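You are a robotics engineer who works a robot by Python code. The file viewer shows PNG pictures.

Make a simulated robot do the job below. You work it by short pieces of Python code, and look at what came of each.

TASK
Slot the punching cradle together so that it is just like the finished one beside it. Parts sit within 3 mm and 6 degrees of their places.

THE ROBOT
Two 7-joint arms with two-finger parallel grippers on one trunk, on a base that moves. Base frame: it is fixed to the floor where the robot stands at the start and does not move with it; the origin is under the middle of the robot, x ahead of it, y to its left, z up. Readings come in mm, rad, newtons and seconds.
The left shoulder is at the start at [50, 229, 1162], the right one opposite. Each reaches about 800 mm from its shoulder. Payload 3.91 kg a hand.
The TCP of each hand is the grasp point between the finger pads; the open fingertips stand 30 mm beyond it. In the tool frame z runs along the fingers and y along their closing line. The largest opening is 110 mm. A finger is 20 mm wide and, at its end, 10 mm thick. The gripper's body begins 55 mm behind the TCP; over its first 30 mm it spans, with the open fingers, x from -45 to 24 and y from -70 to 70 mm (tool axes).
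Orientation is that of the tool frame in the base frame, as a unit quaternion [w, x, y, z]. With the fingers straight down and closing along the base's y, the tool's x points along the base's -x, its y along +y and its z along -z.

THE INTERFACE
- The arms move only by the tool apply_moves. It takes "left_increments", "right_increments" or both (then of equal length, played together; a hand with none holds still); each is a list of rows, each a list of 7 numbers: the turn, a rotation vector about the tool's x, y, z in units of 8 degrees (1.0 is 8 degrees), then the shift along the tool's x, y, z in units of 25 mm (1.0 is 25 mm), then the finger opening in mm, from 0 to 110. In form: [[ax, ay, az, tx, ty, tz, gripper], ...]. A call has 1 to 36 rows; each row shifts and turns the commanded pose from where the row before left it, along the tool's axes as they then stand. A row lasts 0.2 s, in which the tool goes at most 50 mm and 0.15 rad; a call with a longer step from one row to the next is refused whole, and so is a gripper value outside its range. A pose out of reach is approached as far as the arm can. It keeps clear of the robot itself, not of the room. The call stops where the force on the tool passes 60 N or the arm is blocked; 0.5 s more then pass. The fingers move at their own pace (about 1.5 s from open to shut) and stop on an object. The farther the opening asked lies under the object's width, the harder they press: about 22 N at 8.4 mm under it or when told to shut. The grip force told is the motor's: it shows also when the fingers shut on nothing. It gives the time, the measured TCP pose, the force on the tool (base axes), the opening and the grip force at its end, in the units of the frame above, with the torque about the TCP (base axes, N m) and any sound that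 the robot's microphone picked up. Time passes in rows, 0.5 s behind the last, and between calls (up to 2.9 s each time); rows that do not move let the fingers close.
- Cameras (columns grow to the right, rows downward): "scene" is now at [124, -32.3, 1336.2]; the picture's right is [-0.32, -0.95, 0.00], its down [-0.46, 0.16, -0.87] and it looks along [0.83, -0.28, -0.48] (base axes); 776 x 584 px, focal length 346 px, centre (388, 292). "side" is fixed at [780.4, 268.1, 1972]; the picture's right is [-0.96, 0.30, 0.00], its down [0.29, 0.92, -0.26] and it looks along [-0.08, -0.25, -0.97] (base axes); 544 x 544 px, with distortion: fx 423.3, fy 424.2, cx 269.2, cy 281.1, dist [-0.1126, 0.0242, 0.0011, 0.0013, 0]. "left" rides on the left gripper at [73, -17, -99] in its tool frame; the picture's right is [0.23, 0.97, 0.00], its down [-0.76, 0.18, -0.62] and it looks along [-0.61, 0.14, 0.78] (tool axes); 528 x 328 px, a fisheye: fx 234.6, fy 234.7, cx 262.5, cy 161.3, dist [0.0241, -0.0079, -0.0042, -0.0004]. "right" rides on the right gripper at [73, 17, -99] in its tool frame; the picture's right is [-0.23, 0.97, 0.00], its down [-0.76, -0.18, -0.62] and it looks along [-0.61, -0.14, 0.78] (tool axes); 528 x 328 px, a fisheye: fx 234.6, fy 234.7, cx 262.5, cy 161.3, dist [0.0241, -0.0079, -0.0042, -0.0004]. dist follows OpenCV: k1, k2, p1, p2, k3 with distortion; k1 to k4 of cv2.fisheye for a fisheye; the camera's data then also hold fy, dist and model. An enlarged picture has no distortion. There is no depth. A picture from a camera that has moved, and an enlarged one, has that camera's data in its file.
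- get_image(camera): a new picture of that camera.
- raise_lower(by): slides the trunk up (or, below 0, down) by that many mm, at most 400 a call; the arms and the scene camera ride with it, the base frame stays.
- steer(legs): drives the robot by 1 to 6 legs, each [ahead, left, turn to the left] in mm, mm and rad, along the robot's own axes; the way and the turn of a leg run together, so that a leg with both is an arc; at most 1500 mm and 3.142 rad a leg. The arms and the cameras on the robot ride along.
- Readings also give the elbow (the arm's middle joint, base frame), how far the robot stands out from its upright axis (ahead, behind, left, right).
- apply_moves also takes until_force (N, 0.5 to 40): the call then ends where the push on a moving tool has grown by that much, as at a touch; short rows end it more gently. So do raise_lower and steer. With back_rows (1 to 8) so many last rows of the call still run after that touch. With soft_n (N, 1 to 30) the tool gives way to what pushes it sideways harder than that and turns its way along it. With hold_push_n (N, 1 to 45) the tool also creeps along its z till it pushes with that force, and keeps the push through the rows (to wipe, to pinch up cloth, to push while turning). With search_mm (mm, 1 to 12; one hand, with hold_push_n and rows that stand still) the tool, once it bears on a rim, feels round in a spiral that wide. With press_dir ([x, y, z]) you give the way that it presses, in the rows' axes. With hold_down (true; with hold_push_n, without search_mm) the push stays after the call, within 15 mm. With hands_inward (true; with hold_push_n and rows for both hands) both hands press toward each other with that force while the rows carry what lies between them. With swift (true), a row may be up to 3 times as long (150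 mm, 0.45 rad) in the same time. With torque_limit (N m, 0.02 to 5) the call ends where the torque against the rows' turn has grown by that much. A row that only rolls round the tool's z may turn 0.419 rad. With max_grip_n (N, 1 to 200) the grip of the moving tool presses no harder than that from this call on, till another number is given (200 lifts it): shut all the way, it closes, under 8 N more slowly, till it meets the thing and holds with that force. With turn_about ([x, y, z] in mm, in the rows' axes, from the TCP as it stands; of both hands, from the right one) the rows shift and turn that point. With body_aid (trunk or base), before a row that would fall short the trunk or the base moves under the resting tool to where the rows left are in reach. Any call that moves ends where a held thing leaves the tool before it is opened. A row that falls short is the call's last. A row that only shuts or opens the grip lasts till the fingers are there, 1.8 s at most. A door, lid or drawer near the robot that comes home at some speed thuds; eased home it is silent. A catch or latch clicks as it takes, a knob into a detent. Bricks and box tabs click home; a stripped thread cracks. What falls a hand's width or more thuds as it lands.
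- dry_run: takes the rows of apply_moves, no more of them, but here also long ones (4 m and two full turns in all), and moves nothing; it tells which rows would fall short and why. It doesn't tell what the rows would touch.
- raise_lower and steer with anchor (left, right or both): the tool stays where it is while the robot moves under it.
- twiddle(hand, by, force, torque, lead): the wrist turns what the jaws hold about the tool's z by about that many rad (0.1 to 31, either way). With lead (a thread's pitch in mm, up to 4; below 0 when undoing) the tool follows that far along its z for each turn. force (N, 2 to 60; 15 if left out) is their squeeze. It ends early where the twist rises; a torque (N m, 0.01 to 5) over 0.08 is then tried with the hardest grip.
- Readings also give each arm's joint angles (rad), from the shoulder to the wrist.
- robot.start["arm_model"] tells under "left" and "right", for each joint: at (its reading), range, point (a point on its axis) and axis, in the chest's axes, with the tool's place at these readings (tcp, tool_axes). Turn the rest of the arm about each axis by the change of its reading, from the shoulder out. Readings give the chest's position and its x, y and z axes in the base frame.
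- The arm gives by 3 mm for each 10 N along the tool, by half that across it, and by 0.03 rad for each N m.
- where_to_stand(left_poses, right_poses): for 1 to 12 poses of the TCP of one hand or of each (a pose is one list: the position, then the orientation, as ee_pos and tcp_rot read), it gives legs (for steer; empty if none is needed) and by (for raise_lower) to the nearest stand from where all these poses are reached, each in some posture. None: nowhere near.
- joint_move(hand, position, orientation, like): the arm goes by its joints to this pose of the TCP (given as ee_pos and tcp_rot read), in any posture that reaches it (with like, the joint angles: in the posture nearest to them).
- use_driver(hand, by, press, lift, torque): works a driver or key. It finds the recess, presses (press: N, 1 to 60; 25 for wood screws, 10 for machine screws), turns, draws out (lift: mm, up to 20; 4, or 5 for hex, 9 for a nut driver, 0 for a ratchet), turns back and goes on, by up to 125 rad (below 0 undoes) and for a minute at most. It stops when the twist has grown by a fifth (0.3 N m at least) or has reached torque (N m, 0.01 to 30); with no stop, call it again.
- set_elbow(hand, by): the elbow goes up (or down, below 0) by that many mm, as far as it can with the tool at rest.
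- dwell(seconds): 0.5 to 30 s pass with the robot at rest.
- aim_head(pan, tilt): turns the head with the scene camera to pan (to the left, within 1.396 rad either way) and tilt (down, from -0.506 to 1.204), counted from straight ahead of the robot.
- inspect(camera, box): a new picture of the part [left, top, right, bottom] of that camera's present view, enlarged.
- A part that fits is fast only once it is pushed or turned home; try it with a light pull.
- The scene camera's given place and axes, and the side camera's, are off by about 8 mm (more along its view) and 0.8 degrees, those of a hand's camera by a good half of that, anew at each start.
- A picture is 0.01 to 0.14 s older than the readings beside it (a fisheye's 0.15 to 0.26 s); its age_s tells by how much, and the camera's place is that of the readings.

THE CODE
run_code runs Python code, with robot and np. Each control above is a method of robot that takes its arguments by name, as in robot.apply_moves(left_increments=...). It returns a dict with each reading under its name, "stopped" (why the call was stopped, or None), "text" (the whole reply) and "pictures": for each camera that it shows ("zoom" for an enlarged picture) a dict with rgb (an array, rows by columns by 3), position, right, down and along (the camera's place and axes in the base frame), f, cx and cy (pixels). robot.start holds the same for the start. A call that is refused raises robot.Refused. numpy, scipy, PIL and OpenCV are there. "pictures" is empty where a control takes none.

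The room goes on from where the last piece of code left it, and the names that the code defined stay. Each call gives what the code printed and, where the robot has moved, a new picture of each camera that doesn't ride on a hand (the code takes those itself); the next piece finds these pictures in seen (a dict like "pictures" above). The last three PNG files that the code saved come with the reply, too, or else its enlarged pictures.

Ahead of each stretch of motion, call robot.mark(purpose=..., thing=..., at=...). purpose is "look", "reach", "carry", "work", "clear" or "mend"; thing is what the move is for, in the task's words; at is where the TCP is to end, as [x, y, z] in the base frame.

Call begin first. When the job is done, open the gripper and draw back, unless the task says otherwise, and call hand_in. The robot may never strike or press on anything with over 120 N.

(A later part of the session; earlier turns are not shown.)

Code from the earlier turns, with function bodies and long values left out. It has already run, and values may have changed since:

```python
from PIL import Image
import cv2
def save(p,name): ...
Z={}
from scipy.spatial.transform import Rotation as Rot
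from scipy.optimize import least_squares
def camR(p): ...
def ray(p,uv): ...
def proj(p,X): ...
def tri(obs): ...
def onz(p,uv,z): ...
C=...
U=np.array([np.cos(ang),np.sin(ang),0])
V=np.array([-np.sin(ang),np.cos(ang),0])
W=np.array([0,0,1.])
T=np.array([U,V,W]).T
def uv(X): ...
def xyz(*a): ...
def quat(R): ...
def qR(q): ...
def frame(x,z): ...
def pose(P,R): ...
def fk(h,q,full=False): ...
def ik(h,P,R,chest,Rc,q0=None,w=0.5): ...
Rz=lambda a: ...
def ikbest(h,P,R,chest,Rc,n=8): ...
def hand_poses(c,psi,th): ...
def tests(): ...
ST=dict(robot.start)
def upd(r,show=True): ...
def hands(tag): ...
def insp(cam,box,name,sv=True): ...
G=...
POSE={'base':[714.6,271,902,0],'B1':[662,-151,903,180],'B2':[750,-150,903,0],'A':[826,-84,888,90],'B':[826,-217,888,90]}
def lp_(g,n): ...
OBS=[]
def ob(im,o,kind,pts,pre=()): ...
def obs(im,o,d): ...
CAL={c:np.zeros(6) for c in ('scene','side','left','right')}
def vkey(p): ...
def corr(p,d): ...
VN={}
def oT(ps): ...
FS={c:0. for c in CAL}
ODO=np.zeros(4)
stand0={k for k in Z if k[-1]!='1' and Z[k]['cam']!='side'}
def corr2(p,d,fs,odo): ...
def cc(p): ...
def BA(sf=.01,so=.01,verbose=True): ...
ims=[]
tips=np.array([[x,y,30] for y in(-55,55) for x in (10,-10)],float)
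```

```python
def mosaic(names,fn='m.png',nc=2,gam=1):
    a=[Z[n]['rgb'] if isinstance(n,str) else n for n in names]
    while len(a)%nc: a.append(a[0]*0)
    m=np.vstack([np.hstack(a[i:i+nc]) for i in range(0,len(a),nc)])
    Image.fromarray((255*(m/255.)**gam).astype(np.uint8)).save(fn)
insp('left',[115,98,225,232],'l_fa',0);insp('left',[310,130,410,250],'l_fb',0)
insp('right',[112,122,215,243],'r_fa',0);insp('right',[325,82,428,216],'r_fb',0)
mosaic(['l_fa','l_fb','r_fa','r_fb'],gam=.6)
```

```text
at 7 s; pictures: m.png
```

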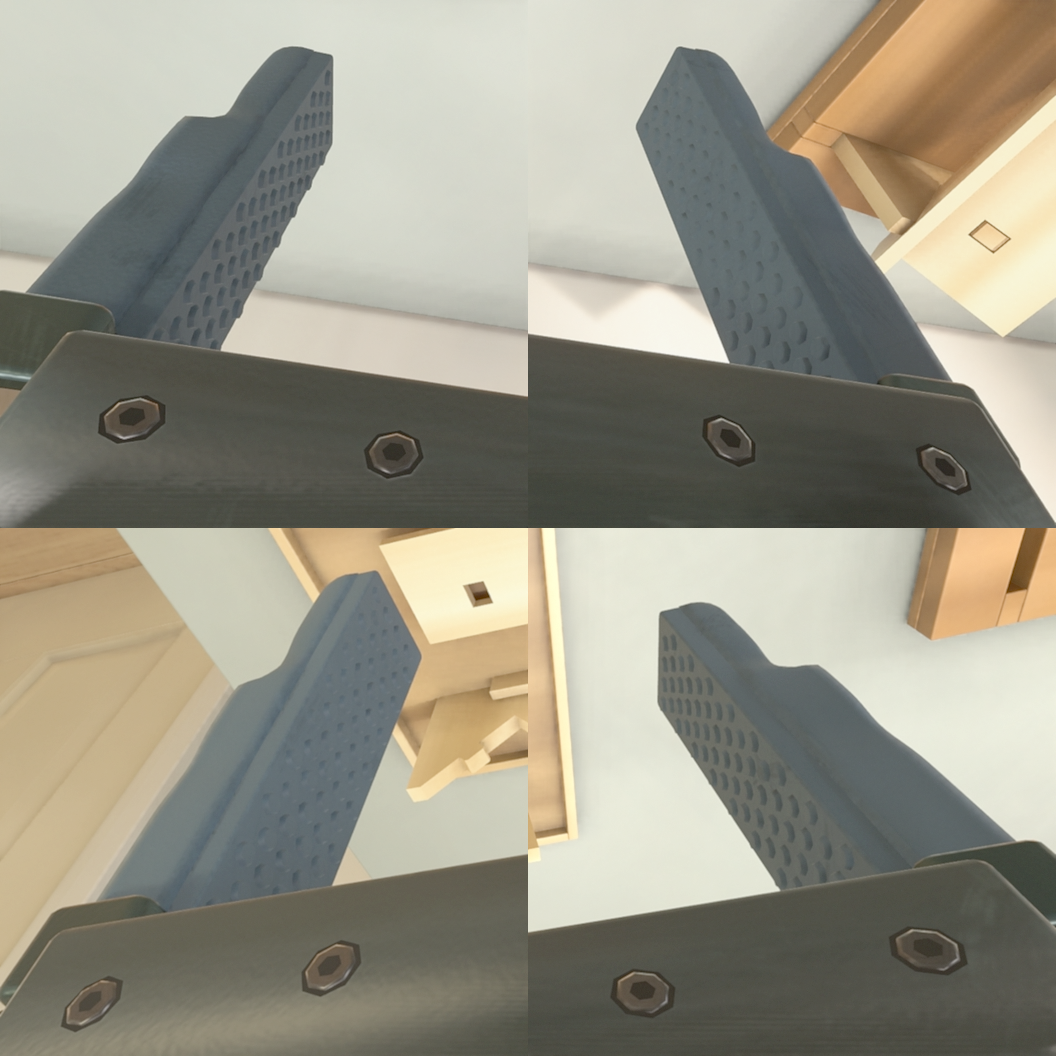

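```python
G.update(fx=10,fy=55,fz=30,sx=24,sy1=32,sy2=58,sz=-63)
lp0=lp_
def lp_(g,n):
    if n[0]=='tip': return [n[1]*g['fx'],n[2]*g['fy'],g['fz']]
    if n[0]=='sc': return [g['sx'],np.sign(n[1])*g['sy%d'%abs(n[1])],g['sz']]
    return lp0(g,n)
obs('s_gl','left',{('tip',1,-1):(693,463),('tip',1,1):(244,544),('tip',-1,1):(260,501),('sc',2):(141,242),('sc',1):(246,228),('sc',-1):(488,197),('sc',-2):(581,185)})
obs('s_gr','right',{('tip',1,-1):(519,482),('tip',-1,-1):(458,445),('sc',2):(334,223),('sc',1):(413,211),('sc',-1):(596,182),('sc',-2):(667,171)})
obs('l_fa','left',{('tip',1,-1):(333,55),('tip',-1,-1):(333,147),('sc',-2):(131,417),('sc',-1):(394,452)})
obs('l_fb','left',{('tip',1,1):(678-528,46),('tip',-1,1):(636-528,126),('sc',1):(730-528,439),('sc',2):(945-528,468)})
obs('r_fa','right',{('tip',1,-1):(377,570-528),('tip',-1,-1):(422,657-528),('sc',-2):(90,1002-528),('sc',-1):(329,966-528)})
obs('r_fb','right',{('tip',1,1):(660-528,611-528),('tip',-1,1):(657-528,702-528),('sc',1):(643-528,991-528),('sc',2):(929-528,948-528)})
PRI={'fz':(30,.3),'fy':(55.2,.4),'Lw':(200,.3),'D':(130,.3)}
def BA(sf=.01,so=.5,verbose=True):
    gk=list(G);ok=list(POSE);ck=list(CAL);vk=sorted({vkey(Z[o[0]]) for o in OBS if Z[o[0]]['cam']!='side'})
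    x0=np.r_[[G[k] for k in gk],np.concatenate([POSE[k] for k in ok]),np.concatenate([CAL[k] for k in ck]),np.concatenate([VN.get(k,np.zeros(6)) for k in vk]),np.zeros(8)].astype(float)
    ims=sorted({o[0] for o in OBS});by={i:[o for o in OBS if o[0]==i] for i in ims}
    def un(x):
        i=len(gk);g=dict(zip(gk,x));P={}
        for k in ok: P[k]=x[i:i+len(POSE[k])];i+=len(POSE[k])
        c={};v={}
        for k in ck: c[k]=x[i:i+6];i+=6
        for k in vk: v[k]=x[i:i+6];i+=6
        return g,P,c,v,dict(zip(ck,x[i:i+4])),x[i+4:]
    def f(dx,rep=False):
        g,P,c,v,fs,od=un(x0+dx);Ts={k:oT(P[k]) for k in P};res=[]
        for i in ims:
            p=Z[i];q=corr2(p,c[p['cam']]+v.get(vkey(p),0),fs[p['cam']],od);Ts.update(p.get('tools',{}))
            X=np.array([Ts[o[1]][0]+Ts[o[1]][1]@lp_(g,o[2]) for o in by[i]])
            e=proj(q,X)-np.array([o[3] for o in by[i]]);sg=np.array([[1.5 if o[1] in('left','right') else .8] for o in by[i]]);res.append((e/sg).ravel())
            if rep: print(i,'%.2f/%.1f'%(np.sqrt((e**2).mean()),abs(e).max()),end='; ')
        for k in ck: res.append(c[k]/(np.array([7,7,10,.6,.6,.6])*(1 if k in('scene','side') else .55)))
        for k in vk: res.append(v[k]/np.array([.3,.3,.3,.06,.06,.06]))
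        res.append(np.array(list(fs.values()))/sf);res.append(od/(so*np.array([1,1,.1,.1])));res.append([(g[k]-m)/s for k,(m,s) in PRI.items()])
        return np.concatenate(res)
    s=least_squares(f,np.zeros(len(x0)),method='lm');g,P,c,v,fs,od=un(x0+s.x);G.update(g);POSE.update(P);CAL.update(c);VN.update(v);FS.update(fs);ODO[:]=od
    sd=un(np.sqrt(np.diag(np.linalg.pinv(s.jac.T@s.jac))))
    if verbose:
        f(s.x,True);print('\nchi2',2*s.cost);print({k:round(float(a),1) for k,a in G.items()})
        for k in P: print(k,P[k],'+-',sd[1][k])
        for k in c: print(k,c[k],'+-',sd[2][k],'f%%%.2f'%fs[k])
        print('odo',od,'view noise max',np.abs(np.array(list(v.values()))).max(0))
BA(sf=1);BA()
```

```text
l_base0 0.59/1.3; l_base1 0.36/0.6; l_fa 1.14/2.5; l_fb 0.49/1.0; r_base1 0.55/1.1; r_fa 0.31/0.6; r_fb 0.81/1.9; r_tray0 0.46/0.8; r_tray1 0.48/1.0; s_base 0.72/1.9; s_base1 0.48/1.3; s_brd1 0.41/1.1; s_brdL 0.46/1.1; s_brdR 0.41/0.8; s_gl 0.69/1.7; s_gr 0.86/1.3; s_up1 0.77/2.6; s_upA 0.82/2.4; s_upB 0.86/2.4; t_base 0.38/0.9; t_tray 0.37/0.9; 
chi2 258.2119422439285
{'Lb': 199.7, 'Wb': 135.0, 'D': 130.1, 'Ls': 101.1, 'Ws': 9.6, 'ds': 12.5, 'Hb': 21.7, 'Lw': 200.2, 'Ww': 57.9, 't': 6.0, 'e': 7.0, 'hw': 13.1, 'hl': 10.7, 'Lu': 100.0, 'tu': 8.9, 'H': 72.1, 'fl': 7.8, 'ap': 29.9, 's0': 24.0, 's1': 35.8, 'th': 5.4, 'fx': 9.7, 'fy': 55.8, 'fz': 30.0, 'sx': 22.8, 'sy1': 25.3, 'sy2': 46.1, 'sz': -63.9}
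base [710.93 277.73 882.61   1.07] +- [0.43 0.18 0.6  0.05]
B1 [ 666.61 -151.67  879.67  181.03] +- [0.43 0.29 0.57 0.05]
B2 [ 754.55 -149.43  879.54    1.05] +- [0.48 0.3  0.59 0.06]
A [830.58 -80.47 864.63  91.02] +- [0.5  0.26 0.63 0.09]
B [ 832.86 -216.46  864.74   90.97] +- [0.54 0.37 0.65 0.09]
scene [-0.47 10.87  1.55 -0.74 -0.73 -0.23] +- [0.53 0.58 0.78 0.07 0.07 0.05] f%-0.22
side [ 5.33 -0.29  1.8  -0.23 -0.28 -0.77] +- [2.98 2.61 7.01 0.13 0.15 0.06] f%0.39
left [ -0.2    0.88 -10.17   0.79   0.32   0.36] +- [0.33 0.42 0.61 0.08 0.07 0.07] f%-0.10
right [-3.35  3.36 -2.94  0.14  0.28  0.13] +- [0.31 0.4  0.57 0.08 0.06 0.07] f%0.04
odo [-0.01 -0.15 -0.01 -0.  ] view noise max [0.09 0.21 0.13 0.07 0.01 0.03]
l_base0 0.59/1.3; l_base1 0.41/0.7; l_fa 1.16/2.4; l_fb 0.59/1.1; r_base1 0.56/1.1; r_fa 0.33/0.7; r_fb 0.79/1.8; r_tray0 0.50/0.9; r_tray1 0.48/1.0; s_base 0.72/1.8; s_base1 0.50/1.4; s_brd1 0.41/1.1; s_brdL 0.46/1.1; s_brdR 0.41/0.8; s_gl 0.75/1.8; s_gr 0.82/1.4; s_up1 0.76/2.7; s_upA 0.82/2.4; s_upB 0.85/2.4; t_base 0.39/0.9; t_tray 0.37/0.9; 
chi2 261.77714911312745
{'Lb': 199.6, 'Wb': 135.0, 'D': 130.1, 'Ls': 101.1, 'Ws': 9.6, 'ds': 12.5, 'Hb': 21.7, 'Lw': 200.1, 'Ww': 57.9, 't': 6.0, 'e': 7.0, 'hw': 13.1, 'hl': 10.7, 'Lu': 100.0, 'tu': 8.9, 'H': 72.0, 'fl': 7.8, 'ap': 29.9, 's0': 24.0, 's1': 35.7, 'th': 5.4, 'fx': 9.7, 'fy': 55.8, 'fz': 30.0, 'sx': 22.8, 'sy1': 25.3, 'sy2': 46.0, 'sz': -64.0}
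base [711.05 277.66 882.63   1.06] +- [0.38 0.17 0.55 0.05]
B1 [ 666.7  -151.64  879.73  181.04] +- [0.38 0.27 0.54 0.05]
B2 [ 754.68 -149.41  879.61    1.05] +- [0.43 0.28 0.57 0.06]
A [830.66 -80.46 864.75  91.03] +- [0.45 0.24 0.61 0.09]
B [ 832.96 -216.39  864.86   90.97] +- [0.5  0.34 0.62 0.09]
scene [-0.66 10.91  0.56 -0.73 -0.71 -0.23] +- [0.51 0.58 0.42 0.07 0.06 0.05] f%-0.00
side [ 5.13 -1.53  5.97 -0.29 -0.28 -0.77] +- [2.97 2.15 1.2  0.11 0.15 0.05] f%0.00
left [ -0.15   0.87 -10.3    0.77   0.29   0.36] +- [0.32 0.41 0.52 0.08 0.07 0.07] f%-0.00
right [-3.36  3.31 -2.9   0.1   0.29  0.13] +- [0.31 0.39 0.51 0.07 0.06 0.07] f%0.00
odo [-0.23 -0.11 -0.01  0.  ] view noise max [0.1  0.19 0.12 0.07 0.02 0.03]
at 7 s; pictures: none, as the robot has not moved
```

```python
from scipy.spatial.transform import Slerp
def meas(h): return np.array(ST[h+'_ee_pos'],float),qR(ST[h+'_tcp_rot'])
CMD={h:meas(h) for h in('left','right')};GR={'left':110.,'right':110.}
def rv(R): return Rot.from_matrix(R).as_rotvec()
def path(start,wps,step=36,rstep=.125,blend=35,n=None,nmin=2):
    """poses along a polyline with rounded corners, eased at both ends"""
    K=[start]+list(wps);L=[max(np.linalg.norm(b[0]-a[0]),np.linalg.norm(rv(a[1].T@b[1]))*step/rstep,1e-3) for a,b in zip(K,K[1:])]
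    S=np.r_[0,np.cumsum(L)]
    def lin(s):
        i=min(np.searchsorted(S,s,'right')-1,len(L)-1);t=(s-S[i])/L[i];return mix(K[i],K[i+1],t)
    def mix(a,b,t): return a[0]+(b[0]-a[0])*t,a[1]@Rot.from_rotvec(rv(a[1].T@b[1])*t).as_matrix()
    def at(s):
        for i in range(1,len(L)):
            b=min(blend,L[i-1]*.45,L[i]*.45)
            if abs(s-S[i])<b:
                t=(s-S[i]+b)/(2*b);return mix(mix(lin(S[i]-b),K[i],t),mix(K[i],lin(S[i]+b),t),t)
        return lin(s)
    def prof(n): k=np.arange(n)+.5;v=np.minimum(1,np.minimum(k,n-k)/2.5);return v/v.sum()
    if n is None:
        n=nmin
        while prof(n).max()*S[-1]>step*min(1,n/5): n+=1
    return [at(min(s,S[-1])) for s in np.cumsum(prof(n))*S[-1]]
def torows(start,ps,g):
    rows=[];P,R=start;g=np.broadcast_to(g,len(ps))
    for (p,r),gg in zip(ps,g):
        rows.append([float(a) for a in np.r_[np.degrees(rv(R.T@r))/8,R.T@(p-P)/25,gg]]);P,R=p,r
    return rows
def brief(hs=('left','right')):
    for h in hs:
        P,R=meas(h);print(h,'uv',uv(P),'cmd-err',uv(P-CMD[h][0]),'rot-err deg',uv(np.degrees(rv(R@CMD[h][1].T))),'F',uv(ST[h+'_ft_force']),'M',uv(ST[h+'_moment']),'grip',ST[h+'_grip_width'],ST[h+'_finger_force'],'q',ST[h+'_joint angles'])
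def play(plan,**kw):
    a={h+'_increments':torows(CMD[h],ps,GR[h] if g is None else g) for h,(ps,g) in plan.items()}
    r=upd(robot.apply_moves(**a,**kw),False)
    extra=r['text'].split('head pan, tilt')[-1].split('\n',1)[1:]
    for h,(ps,g) in plan.items():
        CMD[h]=ps[-1];GR[h]=a[h+'_increments'][-1][6]
        if r['stopped'] or any(k in kw for k in('hold_push_n','soft_n')): CMD[h]=meas(h)
    print('t',r['time'],'stopped:',r['stopped'],extra);brief(plan);return r
def dry(plan):
    r=robot.dry_run(**{h+'_increments':torows(CMD[h],ps,GR[h] if g is None else g) for h,(ps,g) in plan.items()});print(r['text'])
def upgrasp(k):
    o,R=oT(POSE[k]);return o+W*(17+30),frame(R[:,0],-W)
PA,RA=upgrasp('A');print(uv(PA))
ps=path(CMD['right'],[(PA+W*110,RA),(PA+W*60,RA)]);print(len(ps));dry({'right':(ps,36)})
Lwait=(xyz(720,560,1100),CMD['left'][1]);dry({'left':(path(CMD['left'],[Lwait]),110)})
```

```text
[830.66 -80.46 911.75]
17
every row is in reach
every row is in reach
at 7 s; pictures: scene, side
```

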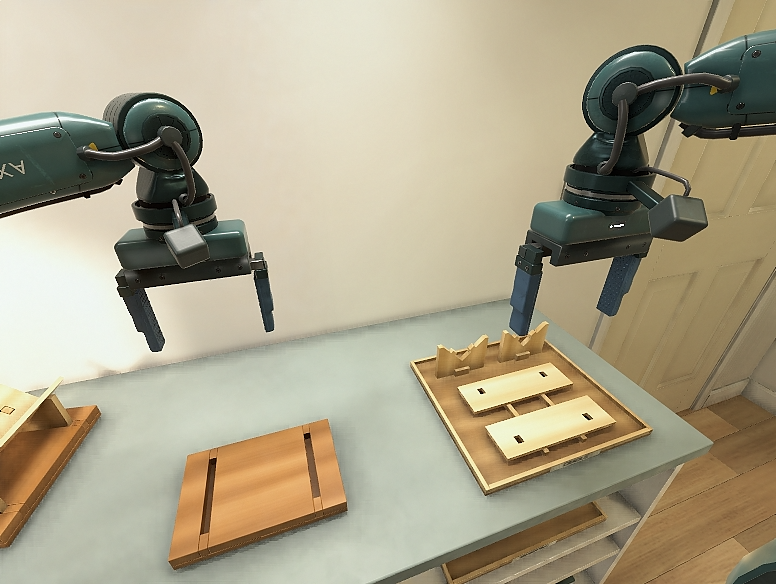

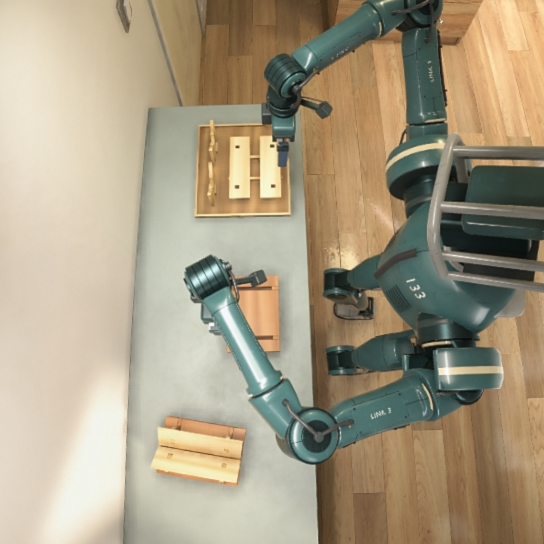

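```python
def slotpose(s,dz=0):
    o,R=oT(POSE['base']);return o+R[:,1]*s*65+W*(47-G['ds']+dz),frame(-R[:,0],-W)
PB,RB=upgrasp('B')
seq=[(PA+W*110,RA),(PA,RA),(PA+W*70,RA),slotpose(1,60),slotpose(1),slotpose(1,90),(PB+W*100,RB),(PB,RB),(PB+W*70,RB),slotpose(-1,60),slotpose(-1),slotpose(-1,90),(xyz(666,-151,980),RA),(xyz(666,-151,900),RA),(xyz(666,-151,1000),RA),(xyz(690,277,1000),frame(V,U-W)),(xyz(720,277,950),frame(V,U-W))]
dry({'right':(seq,36)})
```

```text
right hand would fall short: row 2, 4, 5, 6, 7, 10, 11, 12, 13, 16, 17 (row 2: joint 1, 2 at its end (1 is at the shoulder); short by 7.0 mm and 0.0 rad; another posture of the arm reaches the last pose; with body_aid the robot looks for a place from which the rows are in reach)
at 7 s; pictures: scene, side
```

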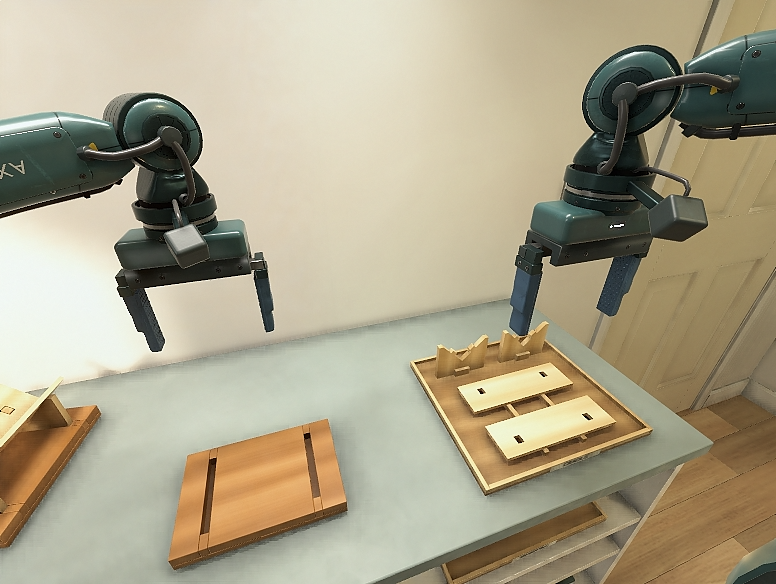

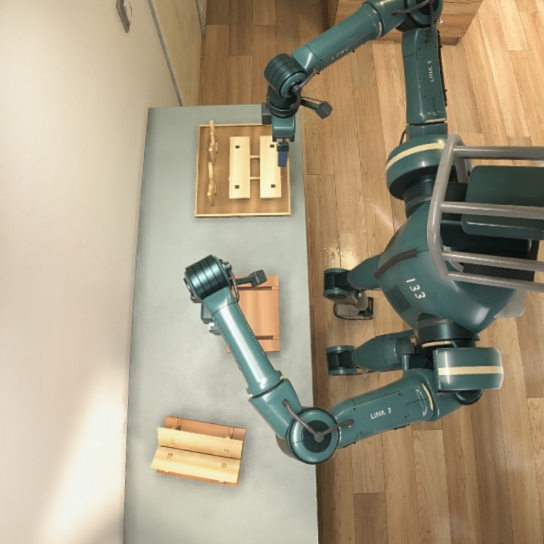

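```python
def chest(): return np.array(ST['chest position']),np.array(ST['chest axes']).T
Ph=PA+W*125
q1,e,mg=ik('right',Ph,RA,*chest(),[1.7,.85,-1.7,1.3,-1.5,1.5,-1.1],w=3);print(q1,e,mg)
q0=np.array(ST['right_joint angles'])
for t in np.linspace(0,1,9):
    P,R,pts=fk('right',q0+(q1-q0)*t,True);c,Rc=chest();print(uv(c+Rc@P),uv(Rc@R[:,2]),uv(c+Rc@pts[3]))
```

```text
[ 1.83  0.78 -1.8   1.27 -1.38  1.59 -1.11] 0.021728506781826265 0.4193292355290601
[ 639.97  -82.15 1136.52] [ 0. -0. -1.] [ 384.62 -239.35 1349.32]
[ 642.63 -157.12 1136.39] [ 0.09  0.12 -0.99] [ 340.53 -273.23 1306.4 ]
[ 643.76 -206.22 1108.61] [ 0.14  0.25 -0.96] [ 321.49 -296.34 1250.52]
[ 656.81 -221.64 1065.03] [ 0.16  0.37 -0.92] [ 330.44 -307.62 1194.19]
[ 684.62 -205.07 1022.48] [ 0.12  0.46 -0.88] [ 364.46 -306.79 1149.93]
[ 721.35 -167.1   993.95] [ 0.05  0.48 -0.87] [ 415.51 -294.35 1127.59]
[ 759.6  -123.75  985.12] [-0.02  0.42 -0.91] [ 472.23 -271.45 1132.44]
[796.03 -91.21 997.9 ] [-0.05  0.25 -0.97] [ 522.39 -239.74 1164.27]
[ 830.64  -80.45 1036.74] [ 0.  0. -1.] [ 555.33 -201.08 1217.84]
at 7 s; pictures: none, as the robot has not moved
```

```python
fl=lambda a:[float(x) for x in a]
Ph=PA+W*160
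q1,e,mg=ik('right',Ph,RA,*chest(),q1,w=3)
robot.mark(purpose='reach',thing='first upright of the punching cradle',at=fl(PA))
r=upd(robot.joint_move(hand='right',position=fl(Ph),orientation=fl(quat(RA)),like=fl(q1)),False);print(r['stopped'])
CMD['right']=(Ph,RA);brief()
if not r['stopped'] and ST['right_joint angles'][1]<1.4:
    pl=path(CMD['left'],[Lwait]);pr=path(CMD['right'],[(PA+W*55,RA)],n=len(pl))
    play({'right':(pr,np.linspace(100,34,len(pr))),'left':(pl,110)})
    hands('2');print(ST['chest position'])
```

```text
None
left uv [ 770.7   295.75 1107.2 ] cmd-err [0. 0. 0.] rot-err deg [0. 0. 0.] F [0.38 0.11 0.2 ] M [0. 0. 0.] grip 110.0 0.0 q [1.866, 0.333, -1.569, 1.381, -1.314, 1.719, -2.075]
right uv [ 830.03  -81.07 1072.3 ] cmd-err [-0.63 -0.61  0.55] rot-err deg [ 0.07  0.09 -0.17] F [-0.34 -0.62  0.6 ] M [ 0.02  0.01 -0.01] grip 110.1 0.1 q [1.894, 0.763, -1.787, 1.236, -1.354, 1.656, -1.121]
t 13.7 stopped: None ['stops so far: 1']
right uv [832.12 -81.08 967.6 ] cmd-err [ 1.46 -0.62  0.85] rot-err deg [ 0.    0.   -0.27] F [-0.51 -0.05 -0.8 ] M [-0.    0.04  0.02] grip 34.3 0.1 q [1.712, 0.787, -1.824, 1.29, -1.433, 1.452, -1.094]
left uv [ 721.27  559.55 1099.8 ] cmd-err [ 1.27 -0.45 -0.2 ] rot-err deg [-0.11 -0.02 -0.  ] F [0.41 0.02 0.3 ] M [-0.03 -0.04 -0.01] grip 110.0 0.1 q [1.876, 1.068, -1.566, 1.716, -1.382, 1.817, -2.47]
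[328.1, 142.8, 1161.9]
at 14 s; pictures: scene, side, hands.png
```

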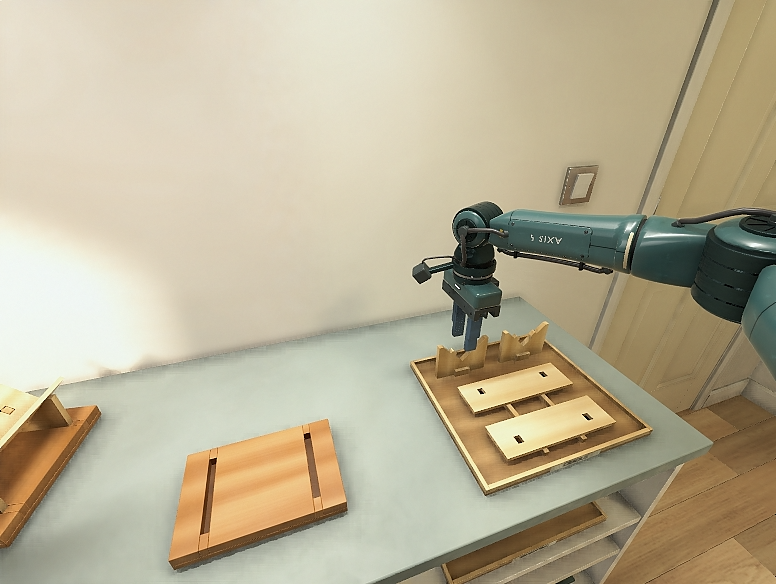

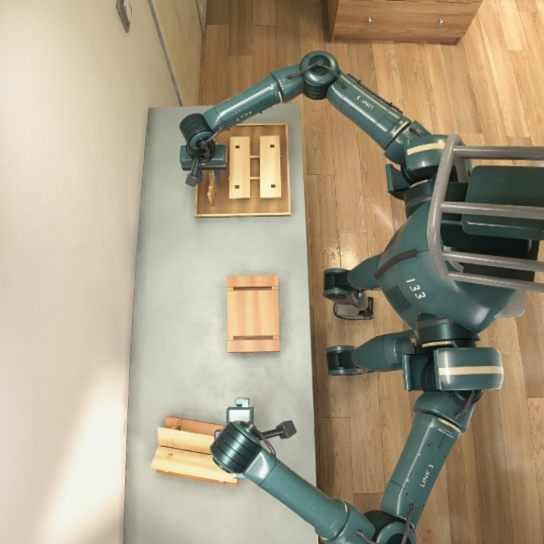

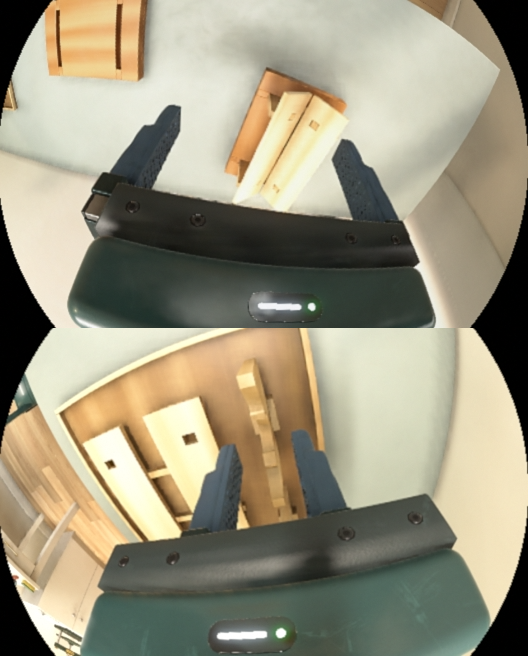

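```python
def edges(kind):
    E=[];sq=[(1,1),(1,-1),(-1,-1),(-1,1)]
    def loop(ns): 
        P=[np.array(lp_(G,n),float) for n in ns];E.extend(zip(P,P[1:]+P[:1]))
    if kind=='base':
        loop([('bc',)+s for s in sq])
        for k in(1,-1): loop([('sl',k)+s for s in sq])
    elif kind=='board':
        loop([('wc',)+s for s in sq]);loop([('wb',)+s for s in sq])
        for k in(1,-1): loop([('h',k)+s for s in sq])
    elif kind=='up':
        for b in(1,-1):
            h=['ub','ut','ui','f1','t1','t0','f0'];loop([(k,1,b) for k in h]+[('ap',1,b)]+[(k,-1,b) for k in h[::-1]])
    return E
KIND={'base':'base','B1':'board','B2':'board','A':'up','B':'up'}
def overlay(im,items,dots=True):
    p=cc(im);a=np.ascontiguousarray(p['rgb'].copy())
    for j,it in enumerate(items):
        kind,(o,R)=(KIND[it],oT(POSE[it])) if isinstance(it,str) else it
        col=[(255,0,0),(0,0,255),(0,170,0),(255,0,255),(0,200,255)][j%5]
        for A,B in edges(kind):
            X=o+np.array([A,B])@R.T
            if ((X-p['position'])@p['along']).min()<5: continue
            q=proj(p,X)
            if abs(q).max()>2e4: continue
            if dots: cv2.circle(a,tuple(int(x) for x in (q[0]*16).round()),24,col,-1,cv2.LINE_AA,4)
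            else: cv2.line(a,tuple(int(x) for x in (q[0]*16).round()),tuple(int(x) for x in (q[1]*16).round()),col,1,cv2.LINE_AA,4)
    return a
insp('right',[170,20,330,180],'r_up2',0);insp('left',[40,0,150,90],'l_base2',0)
insp('left',[215,60,365,215],'l_mod2',0)
mosaic([overlay('r_up2',['A','B2','B']),overlay('l_base2',['base']),'r_up2','l_mod2'])
```

```text
at 14 s; pictures: m.png
```

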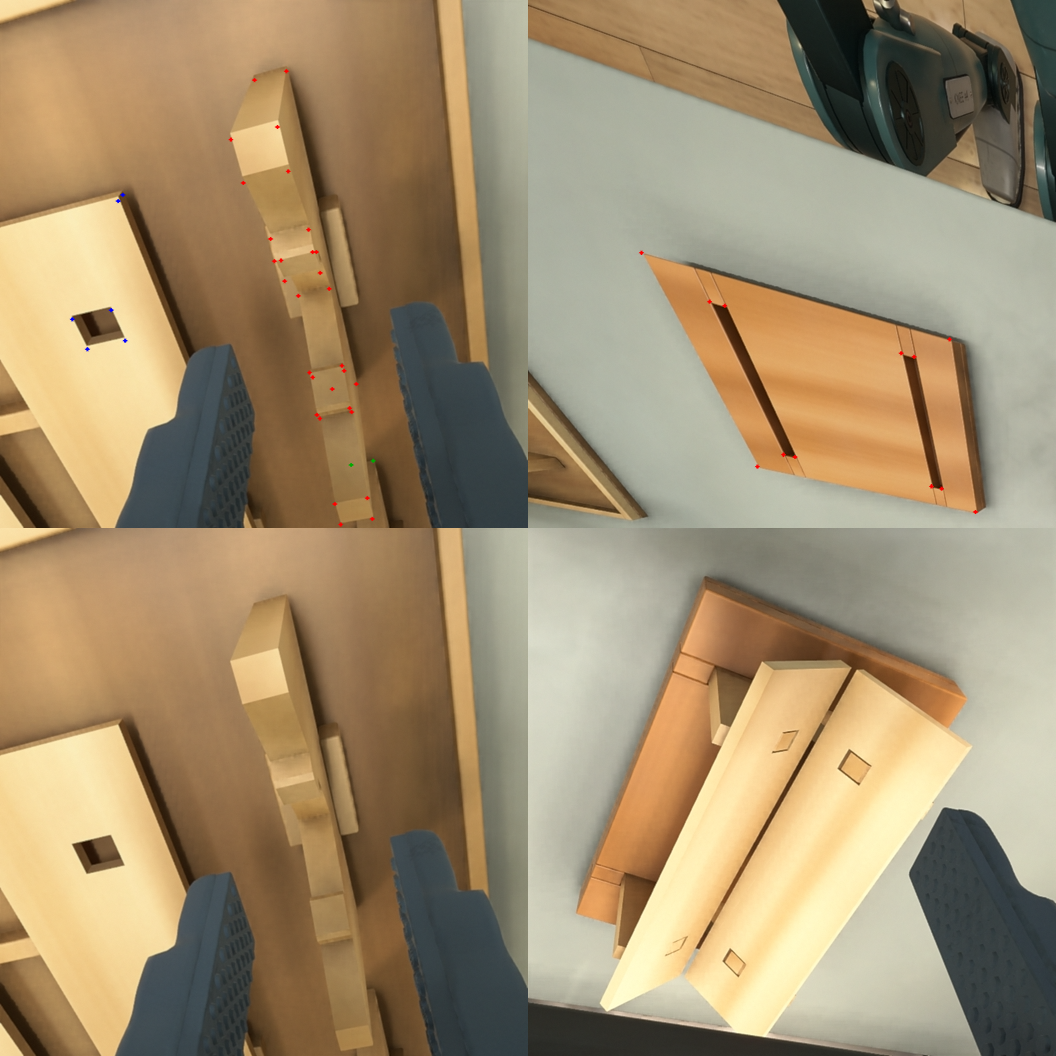

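```python
obs('r_up2','A',{('ut',1,1):(231,133),('ut',1,-1):(278,120),('ui',1,1):(243,176),('ui',1,-1):(289,164),('ub',1,1):(254,77),('ub',1,-1):(287,68),('ut',-1,1):(341,522),('ut',-1,-1):(373,518)})
ob('r_up2','B2','wc',[(118,198)]);ob('r_up2','B2','h',[(111,307),(125,337),(87,345),(72,316)],(1,))
BA()
print('holder top',uv(tri([(cc('s_upA'),(280,454)),(cc('s_up1'),(168,424))])[0]))
PA,RA=upgrasp('A')
def comp(h,P,R,k=1.):
    "command that should give the measured pose (P,R), from the present tracking error"
    Pm,Rm=meas(h);return P-k*(Pm-CMD[h][0]),Rot.from_rotvec(-k*rv(Rm@CMD[h][1].T)).as_matrix()@R
robot.mark(purpose='reach',thing='first upright of the punching cradle',at=fl(PA))
pr=path(CMD['right'],[comp('right',PA,RA)],step=20)
play({'right':(pr,np.linspace(31,19,len(pr)))})
print('off',uv(meas('right')[0]-PA),uv(np.degrees(rv(meas('right')[1]@RA.T))))
insp('scene',[428,305,528,395],'s_x')
```

```text
l_base0 0.58/1.3; l_base1 0.42/0.8; l_fa 1.21/2.6; l_fb 0.58/0.9; r_base1 0.57/1.1; r_fa 0.58/1.1; r_fb 0.76/1.5; r_tray0 0.46/0.8; r_tray1 0.48/1.1; r_up2 0.62/1.6; s_base 0.72/1.8; s_base1 0.50/1.4; s_brd1 0.41/1.1; s_brdL 0.48/1.1; s_brdR 0.41/0.8; s_gl 0.83/1.5; s_gr 0.87/1.4; s_up1 0.75/2.6; s_upA 0.84/2.5; s_upB 0.85/2.3; t_base 0.40/1.0; t_tray 0.37/1.0; 
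chi2 285.4468712250361
{'Lb': 199.6, 'Wb': 135.0, 'D': 130.1, 'Ls': 101.1, 'Ws': 9.6, 'ds': 12.4, 'Hb': 21.7, 'Lw': 200.1, 'Ww': 57.9, 't': 6.0, 'e': 7.0, 'hw': 13.1, 'hl': 10.7, 'Lu': 100.0, 'tu': 9.0, 'H': 72.0, 'fl': 7.7, 'ap': 29.9, 's0': 23.9, 's1': 35.7, 'th': 5.4, 'fx': 9.6, 'fy': 55.7, 'fz': 30.0, 'sx': 22.6, 'sy1': 25.2, 'sy2': 46.0, 'sz': -63.7}
base [711.12 277.73 882.45   1.06] +- [0.33 0.16 0.51 0.05]
B1 [ 666.81 -151.52  879.51  181.04] +- [0.29 0.22 0.48 0.05]
B2 [ 754.8  -149.29  879.33    1.05] +- [0.3  0.22 0.5  0.06]
A [830.7  -80.33 864.54  91.03] +- [0.3  0.2  0.53 0.08]
B [ 833.06 -216.25  864.61   90.98] +- [0.37 0.28 0.55 0.09]
scene [-0.65 10.88  0.83 -0.75 -0.72 -0.23] +- [0.49 0.54 0.4  0.06 0.06 0.05] f%-0.00
side [ 5.1  -1.54  6.31 -0.3  -0.28 -0.77] +- [2.88 2.15 1.15 0.11 0.15 0.05] f%0.00
left [-0.22  0.98 -9.94  0.8   0.3   0.37] +- [0.32 0.4  0.49 0.07 0.07 0.07] f%-0.00
right [-3.41  3.71 -2.25  0.17  0.3   0.11] +- [0.28 0.34 0.43 0.06 0.05 0.06] f%0.00
odo [-0.21 -0.09 -0.01  0.  ] view noise max [0.11 0.28 0.36 0.09 0.01 0.03]
holder top [819.49 -65.36 877.5 ]
t 15.4 stopped: None ['stops so far: 1']
right uv [828.9  -80.05 908.9 ] cmd-err [-0.34 -0.34 -1.79] rot-err deg [-0.16 -0.03 -0.22] F [ 1.1 -0.2  0.4] M [ 0.   -0.01  0.02] grip 19.2 0.1 q [1.607, 0.782, -1.841, 1.279, -1.473, 1.346, -1.098]
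off [-1.81  0.28 -2.64] [-0.16 -0.02  0.05]
at 15 s; pictures: scene, side, s_x.png
```

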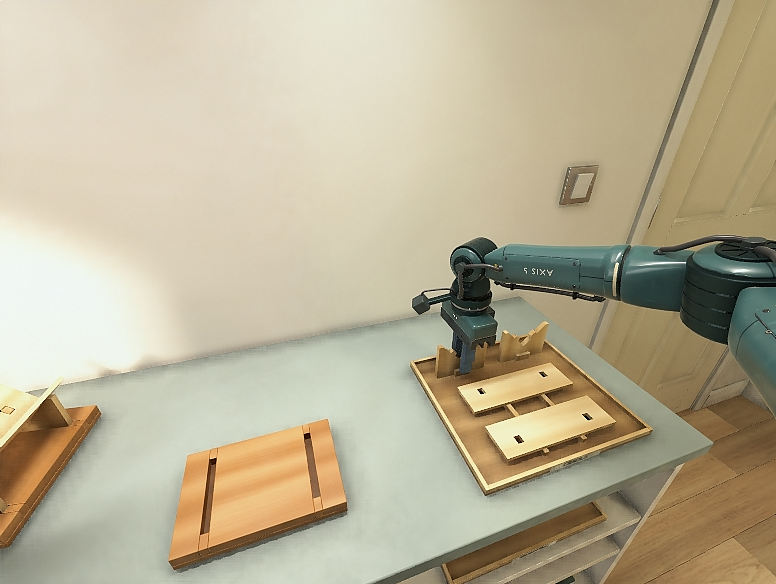

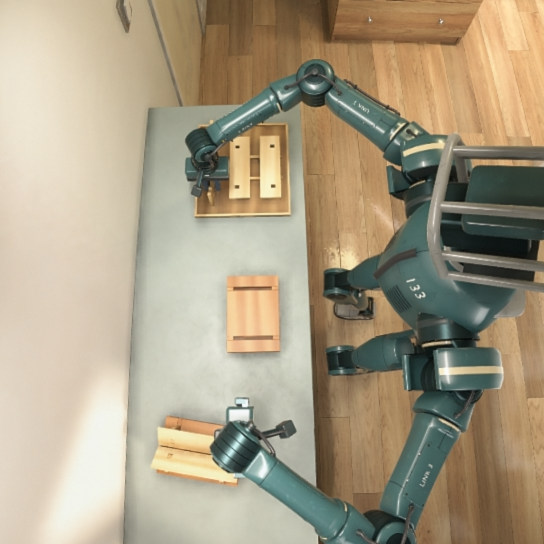

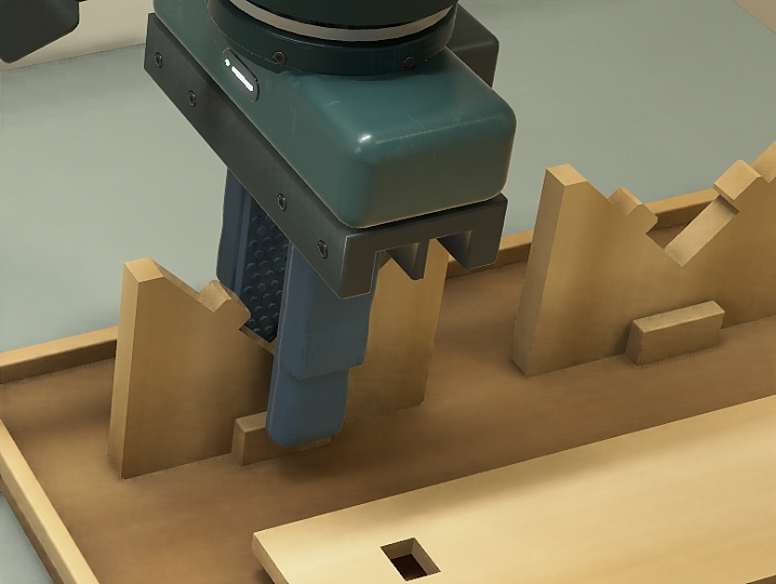

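```python
r=robot.get_image(camera='right');print(r['text']);print(r.keys())
p=r['pictures']['right'];P,R=meas('right');print((p['position']-P)@R, R.T@camR(p))
for n in('r_up2','r_tray1'):
    P,R=Z[n]['tools']['right'];print((Z[n]['position']-P)@R)
```

```text
taken
dict_keys(['stopped', 'text', 'taken', 'pictures'])
[ 70.55  18.53 -99.29] [[-0.23 -0.76 -0.61]
 [ 0.97 -0.18 -0.14]
 [ 0.   -0.62  0.78]]
[ 73.71  16.9  -97.6 ]
[ 72.12  17.41 -98.04]
at 15 s; pictures: none, as the robot has not moved
```

```python
for n in('left0','left1','l_base1','left2','right0','right1','r_tray1','right2','r_up2','s_base','s_base1','s_x'): print(n,Z[n]['position'],Z[n]['along'].tolist(),Z[n]['right'].tolist())
for i in range(3):
    p=robot.get_image(camera='right')['pictures']['right'];print(p['position'],p['along'].tolist())
for a,b,s in(('left0','right0','s_base'),('left1','right1','s_base1')):
    Rs=camR(Z[s]);print([(Z[k]['position']-Z[s]['position'])@Rs for k in(a,b)],[np.degrees(rv(Rs.T@camR(Z[k]))) for k in(a,b)])
print(ST['text'])
```

```text
left0 [ 422.9   44.1 1205.5] [0.6062, 0.1426, -0.7823] [-0.2273, 0.9739, 0.0013]
left1 [ 746.8   68.6 1204.4] [0.6225, -0.0316, -0.782] [0.0497, 0.9988, -0.0007]
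l_base1 [ 746.8   68.6 1204.4] [0.6225, -0.0316, -0.782] [0.0497, 0.9988, -0.0007]
left2 [ 774.   337.  1196.5] [0.6225, -0.0318, -0.7819] [0.0493, 0.9988, -0.0014]
right0 [ 290.4 -298.4 1236.4] [0.6072, -0.1415, -0.7818] [0.2276, 0.9737, 0.0007]
right1 [ 525.2 -224.  1234.8] [0.5443, -0.3027, -0.7824] [0.4865, 0.8737, 0.0005]
r_tray1 [ 525.2 -224.  1234.8] [0.5443, -0.3027, -0.7824] [0.4865, 0.8737, 0.0005]
right2 [ 811.3 -247.  1065.2] [-0.3023, -0.5467, -0.7808] [0.8752, -0.4837, -0.0003]
r_up2 [ 811.3 -247.  1065.2] [-0.3023, -0.5467, -0.7808] [0.8752, -0.4837, -0.0003]
s_base [ 124.   -32.3 1336.2] [0.8279, -0.282, -0.4849] [-0.3224, -0.9466, 0.0]
s_base1 [ 438.6   77.1 1336.2] [0.7188, -0.4983, -0.4849] [-0.5698, -0.8218, 0.0]
s_x [ 438.6   77.2 1336.4] [0.7188, -0.4983, -0.4848] [-0.5698, -0.8218, 0.0]
[ 808.9 -248.1 1008. ] [-0.2978, -0.5479, -0.7818]
[ 808.9 -248.1 1008. ] [-0.2978, -0.5479, -0.7818]
[ 808.9 -248.1 1008. ] [-0.2978, -0.5479, -0.7818]
[array([-168.69,  -10.94,  289.28]), array([198.24, -30.69, 261.18])] [array([-34.13,  30.41, 152.89]), array([ -6.68,  34.27, 172.89])]
[array([-168.61,   -9.89,  289.66]), array([198.11, -29.  , 261.45])] [array([-33.96,  30.31, 152.91]), array([ -6.63,  34.36, 172.89])]
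time: 15.4
left_ee_pos: [850.3, 332.0, 1099.8]
left_tcp_rot: [0.0, 0.139, 0.99, 0.001]
left_ft_force: [-0.6, 0.3, -0.4]
left_moment: [-0.01, 0.01, 0.01]
left_grip_width: 110.0
left_finger_force: 0.0
left_joint angles: [1.876, 1.066, -1.566, 1.714, -1.382, 1.819, -2.47]
left_elbow: [664.7, 558.4, 1210.9]
right_ee_pos: [772.3, -311.5, 908.9]
right_tcp_rot: [0.001, 0.795, 0.606, -0.001]
right_ft_force: [1.0, -0.5, 0.4]
right_moment: [0.0, -0.01, 0.02]
right_grip_width: 19.2
right_finger_force: 0.1
right_joint angles: [1.607, 0.782, -1.841, 1.279, -1.473, 1.346, -1.098]
right_elbow: [478.3, -350.7, 1167.0]
right joints allow a turn about the tool's z of: [4.014, -1.745]
trunk travel left (down, up): [-382.0, 121.0]
robot x, y, heading: [326.2, 144.3, -0.278]
stands out: [608.0, 295.0, 553.0, 500.0]
chest position: [328.1, 142.7, 1161.9]
chest axes: [[0.9616, -0.2744, 0.0001], [0.2744, 0.9616, 0.0], [-0.0001, 0.0001, 1.0]]
head pan, tilt: [-0.328, 0.506]
stops so far: 1
at 15 s; pictures: none, as the robot has not moved
```

```python
def mount(h):
    s=1 if h=='right' else -1;t=np.array([73,17*s,-99.]);a=np.array([0,0,-5.])-t;a/=np.linalg.norm(a)
    r=np.cross(a,[0,0,1.]);r/=np.linalg.norm(r);return t,np.array([r,np.cross(a,r),a]).T
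print(mount('right')[1].T,mount('left')[1].T)
def tool_from(p,h):
    t,M=mount(h);R=camR(p)@M.T;return np.array(p['position'])-R@t,R
LIVE={}
def live(h):
    p=robot.get_image(camera=h)['pictures'][h];p['cam']=h;Z[h]=p;LIVE[h]=tool_from(p,h);return LIVE[h]
for n in('s_gl','s_gr','l_fa','l_fb','r_fa','r_fb'): Z[n]['tools']={h:tool_from(Z[h+'1'],h) for h in('left','right')}
def insp(cam,box,name,sv=True):
    p=robot.inspect(camera=cam,box=[int(b) for b in box])['pictures']['zoom']; p['cam']=cam; Z[name]=p;p['tools']=dict(LIVE)
    if sv: save(p,name+'.png')
    return p
live('left');live('right');Z['s_x']['tools']=dict(LIVE)
obs('s_x','right',{('sc',2):(158,60),('sc',1):(192,99),('sc',-1):(281,202),('sc',-2):(322,249)})
obs('s_x','A',{('ut',1,-1):(123,263),('ut',1,1):(139,282),('ub',1,1):(122,478)})
obs('s_x','B',{('ut',1,-1):(546,168),('ut',1,1):(564,186),('ub',1,1):(527,377),('ap',1,1):(682,266)})
BA()
PA,RA=upgrasp('A')
def off(h,P,R):
    a,b=live(h);print(h,'live',uv(a),'off target',uv(a-P),uv(np.degrees(rv(b@R.T))),'| live-cmd',uv(a-CMD[h][0]),'live-read',uv(a-meas(h)[0]))
off('right',PA,RA)
insp('right',[170,0,330,180],'r_up3',0)
mosaic([overlay('r_up3',['A','B2']),'r_up3'])
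```

```text
[[-0.23  0.97  0.  ]
 [-0.76 -0.18 -0.62]
 [-0.61 -0.14  0.78]] [[ 0.23  0.97 -0.  ]
 [-0.76  0.18 -0.62]
 [-0.61  0.14  0.78]]
l_base0 0.65/1.6; l_base1 0.63/1.2; l_fa 1.04/2.4; l_fb 0.62/1.4; r_base1 0.57/0.9; r_fa 1.18/2.1; r_fb 1.30/2.9; r_tray0 0.48/0.8; r_tray1 0.55/1.1; r_up2 0.69/1.5; s_base 0.75/1.7; s_base1 0.53/1.6; s_brd1 0.43/0.9; s_brdL 0.52/1.2; s_brdR 0.40/0.8; s_gl 1.45/2.7; s_gr 1.26/2.2; s_up1 0.78/2.6; s_upA 0.89/2.5; s_upB 0.87/2.4; s_x 1.59/3.2; t_base 0.37/0.9; t_tray 0.38/1.0; 
chi2 374.46535147343883
{'Lb': 199.0, 'Wb': 134.7, 'D': 129.8, 'Ls': 100.9, 'Ws': 9.5, 'ds': 12.5, 'Hb': 21.6, 'Lw': 199.8, 'Ww': 57.8, 't': 6.0, 'e': 7.0, 'hw': 13.1, 'hl': 10.7, 'Lu': 99.8, 'tu': 9.0, 'H': 71.7, 'fl': 7.7, 'ap': 29.7, 's0': 23.9, 's1': 35.6, 'th': 5.4, 'fx': 9.6, 'fy': 55.5, 'fz': 30.0, 'sx': 23.2, 'sy1': 25.1, 'sy2': 45.8, 'sz': -63.5}
base [711.19 276.3  881.31   1.16] +- [0.31 0.15 0.5  0.05]
B1 [ 667.66 -151.94  878.87  181.17] +- [0.25 0.21 0.47 0.05]
B2 [ 755.43 -149.62  878.92    1.19] +- [0.27 0.21 0.47 0.06]
A [831.06 -80.68 864.34  91.15] +- [0.27 0.19 0.49 0.08]
B [ 833.54 -216.28  864.61   91.13] +- [0.34 0.27 0.51 0.09]
scene [-0.17 13.39  2.54 -0.59 -0.72 -0.31] +- [0.47 0.5  0.37 0.05 0.06 0.04] f%-0.00
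side [ 7.01 -1.45 10.11 -0.24 -0.4  -0.84] +- [2.86 2.14 1.14 0.11 0.15 0.05] f%0.00
left [-0.56 -1.89 -8.92  0.6   0.21  0.21] +- [0.32 0.39 0.48 0.07 0.07 0.07] f%-0.00
right [-3.01  3.01 -1.    0.07  0.26  0.03] +- [0.27 0.33 0.42 0.05 0.05 0.06] f%-0.00
odo [ 0.13 -0.41 -0.01 -0.  ] view noise max [0.24 0.44 0.18 0.11 0.03 0.06]
right live [830.36 -82.2  909.01] off target [-0.69 -1.52 -2.32] [-0.01  0.   -0.12] | live-cmd [ 1.12 -2.49 -1.67] live-read [ 1.47 -2.15  0.11]
at 15 s; pictures: m.png
```

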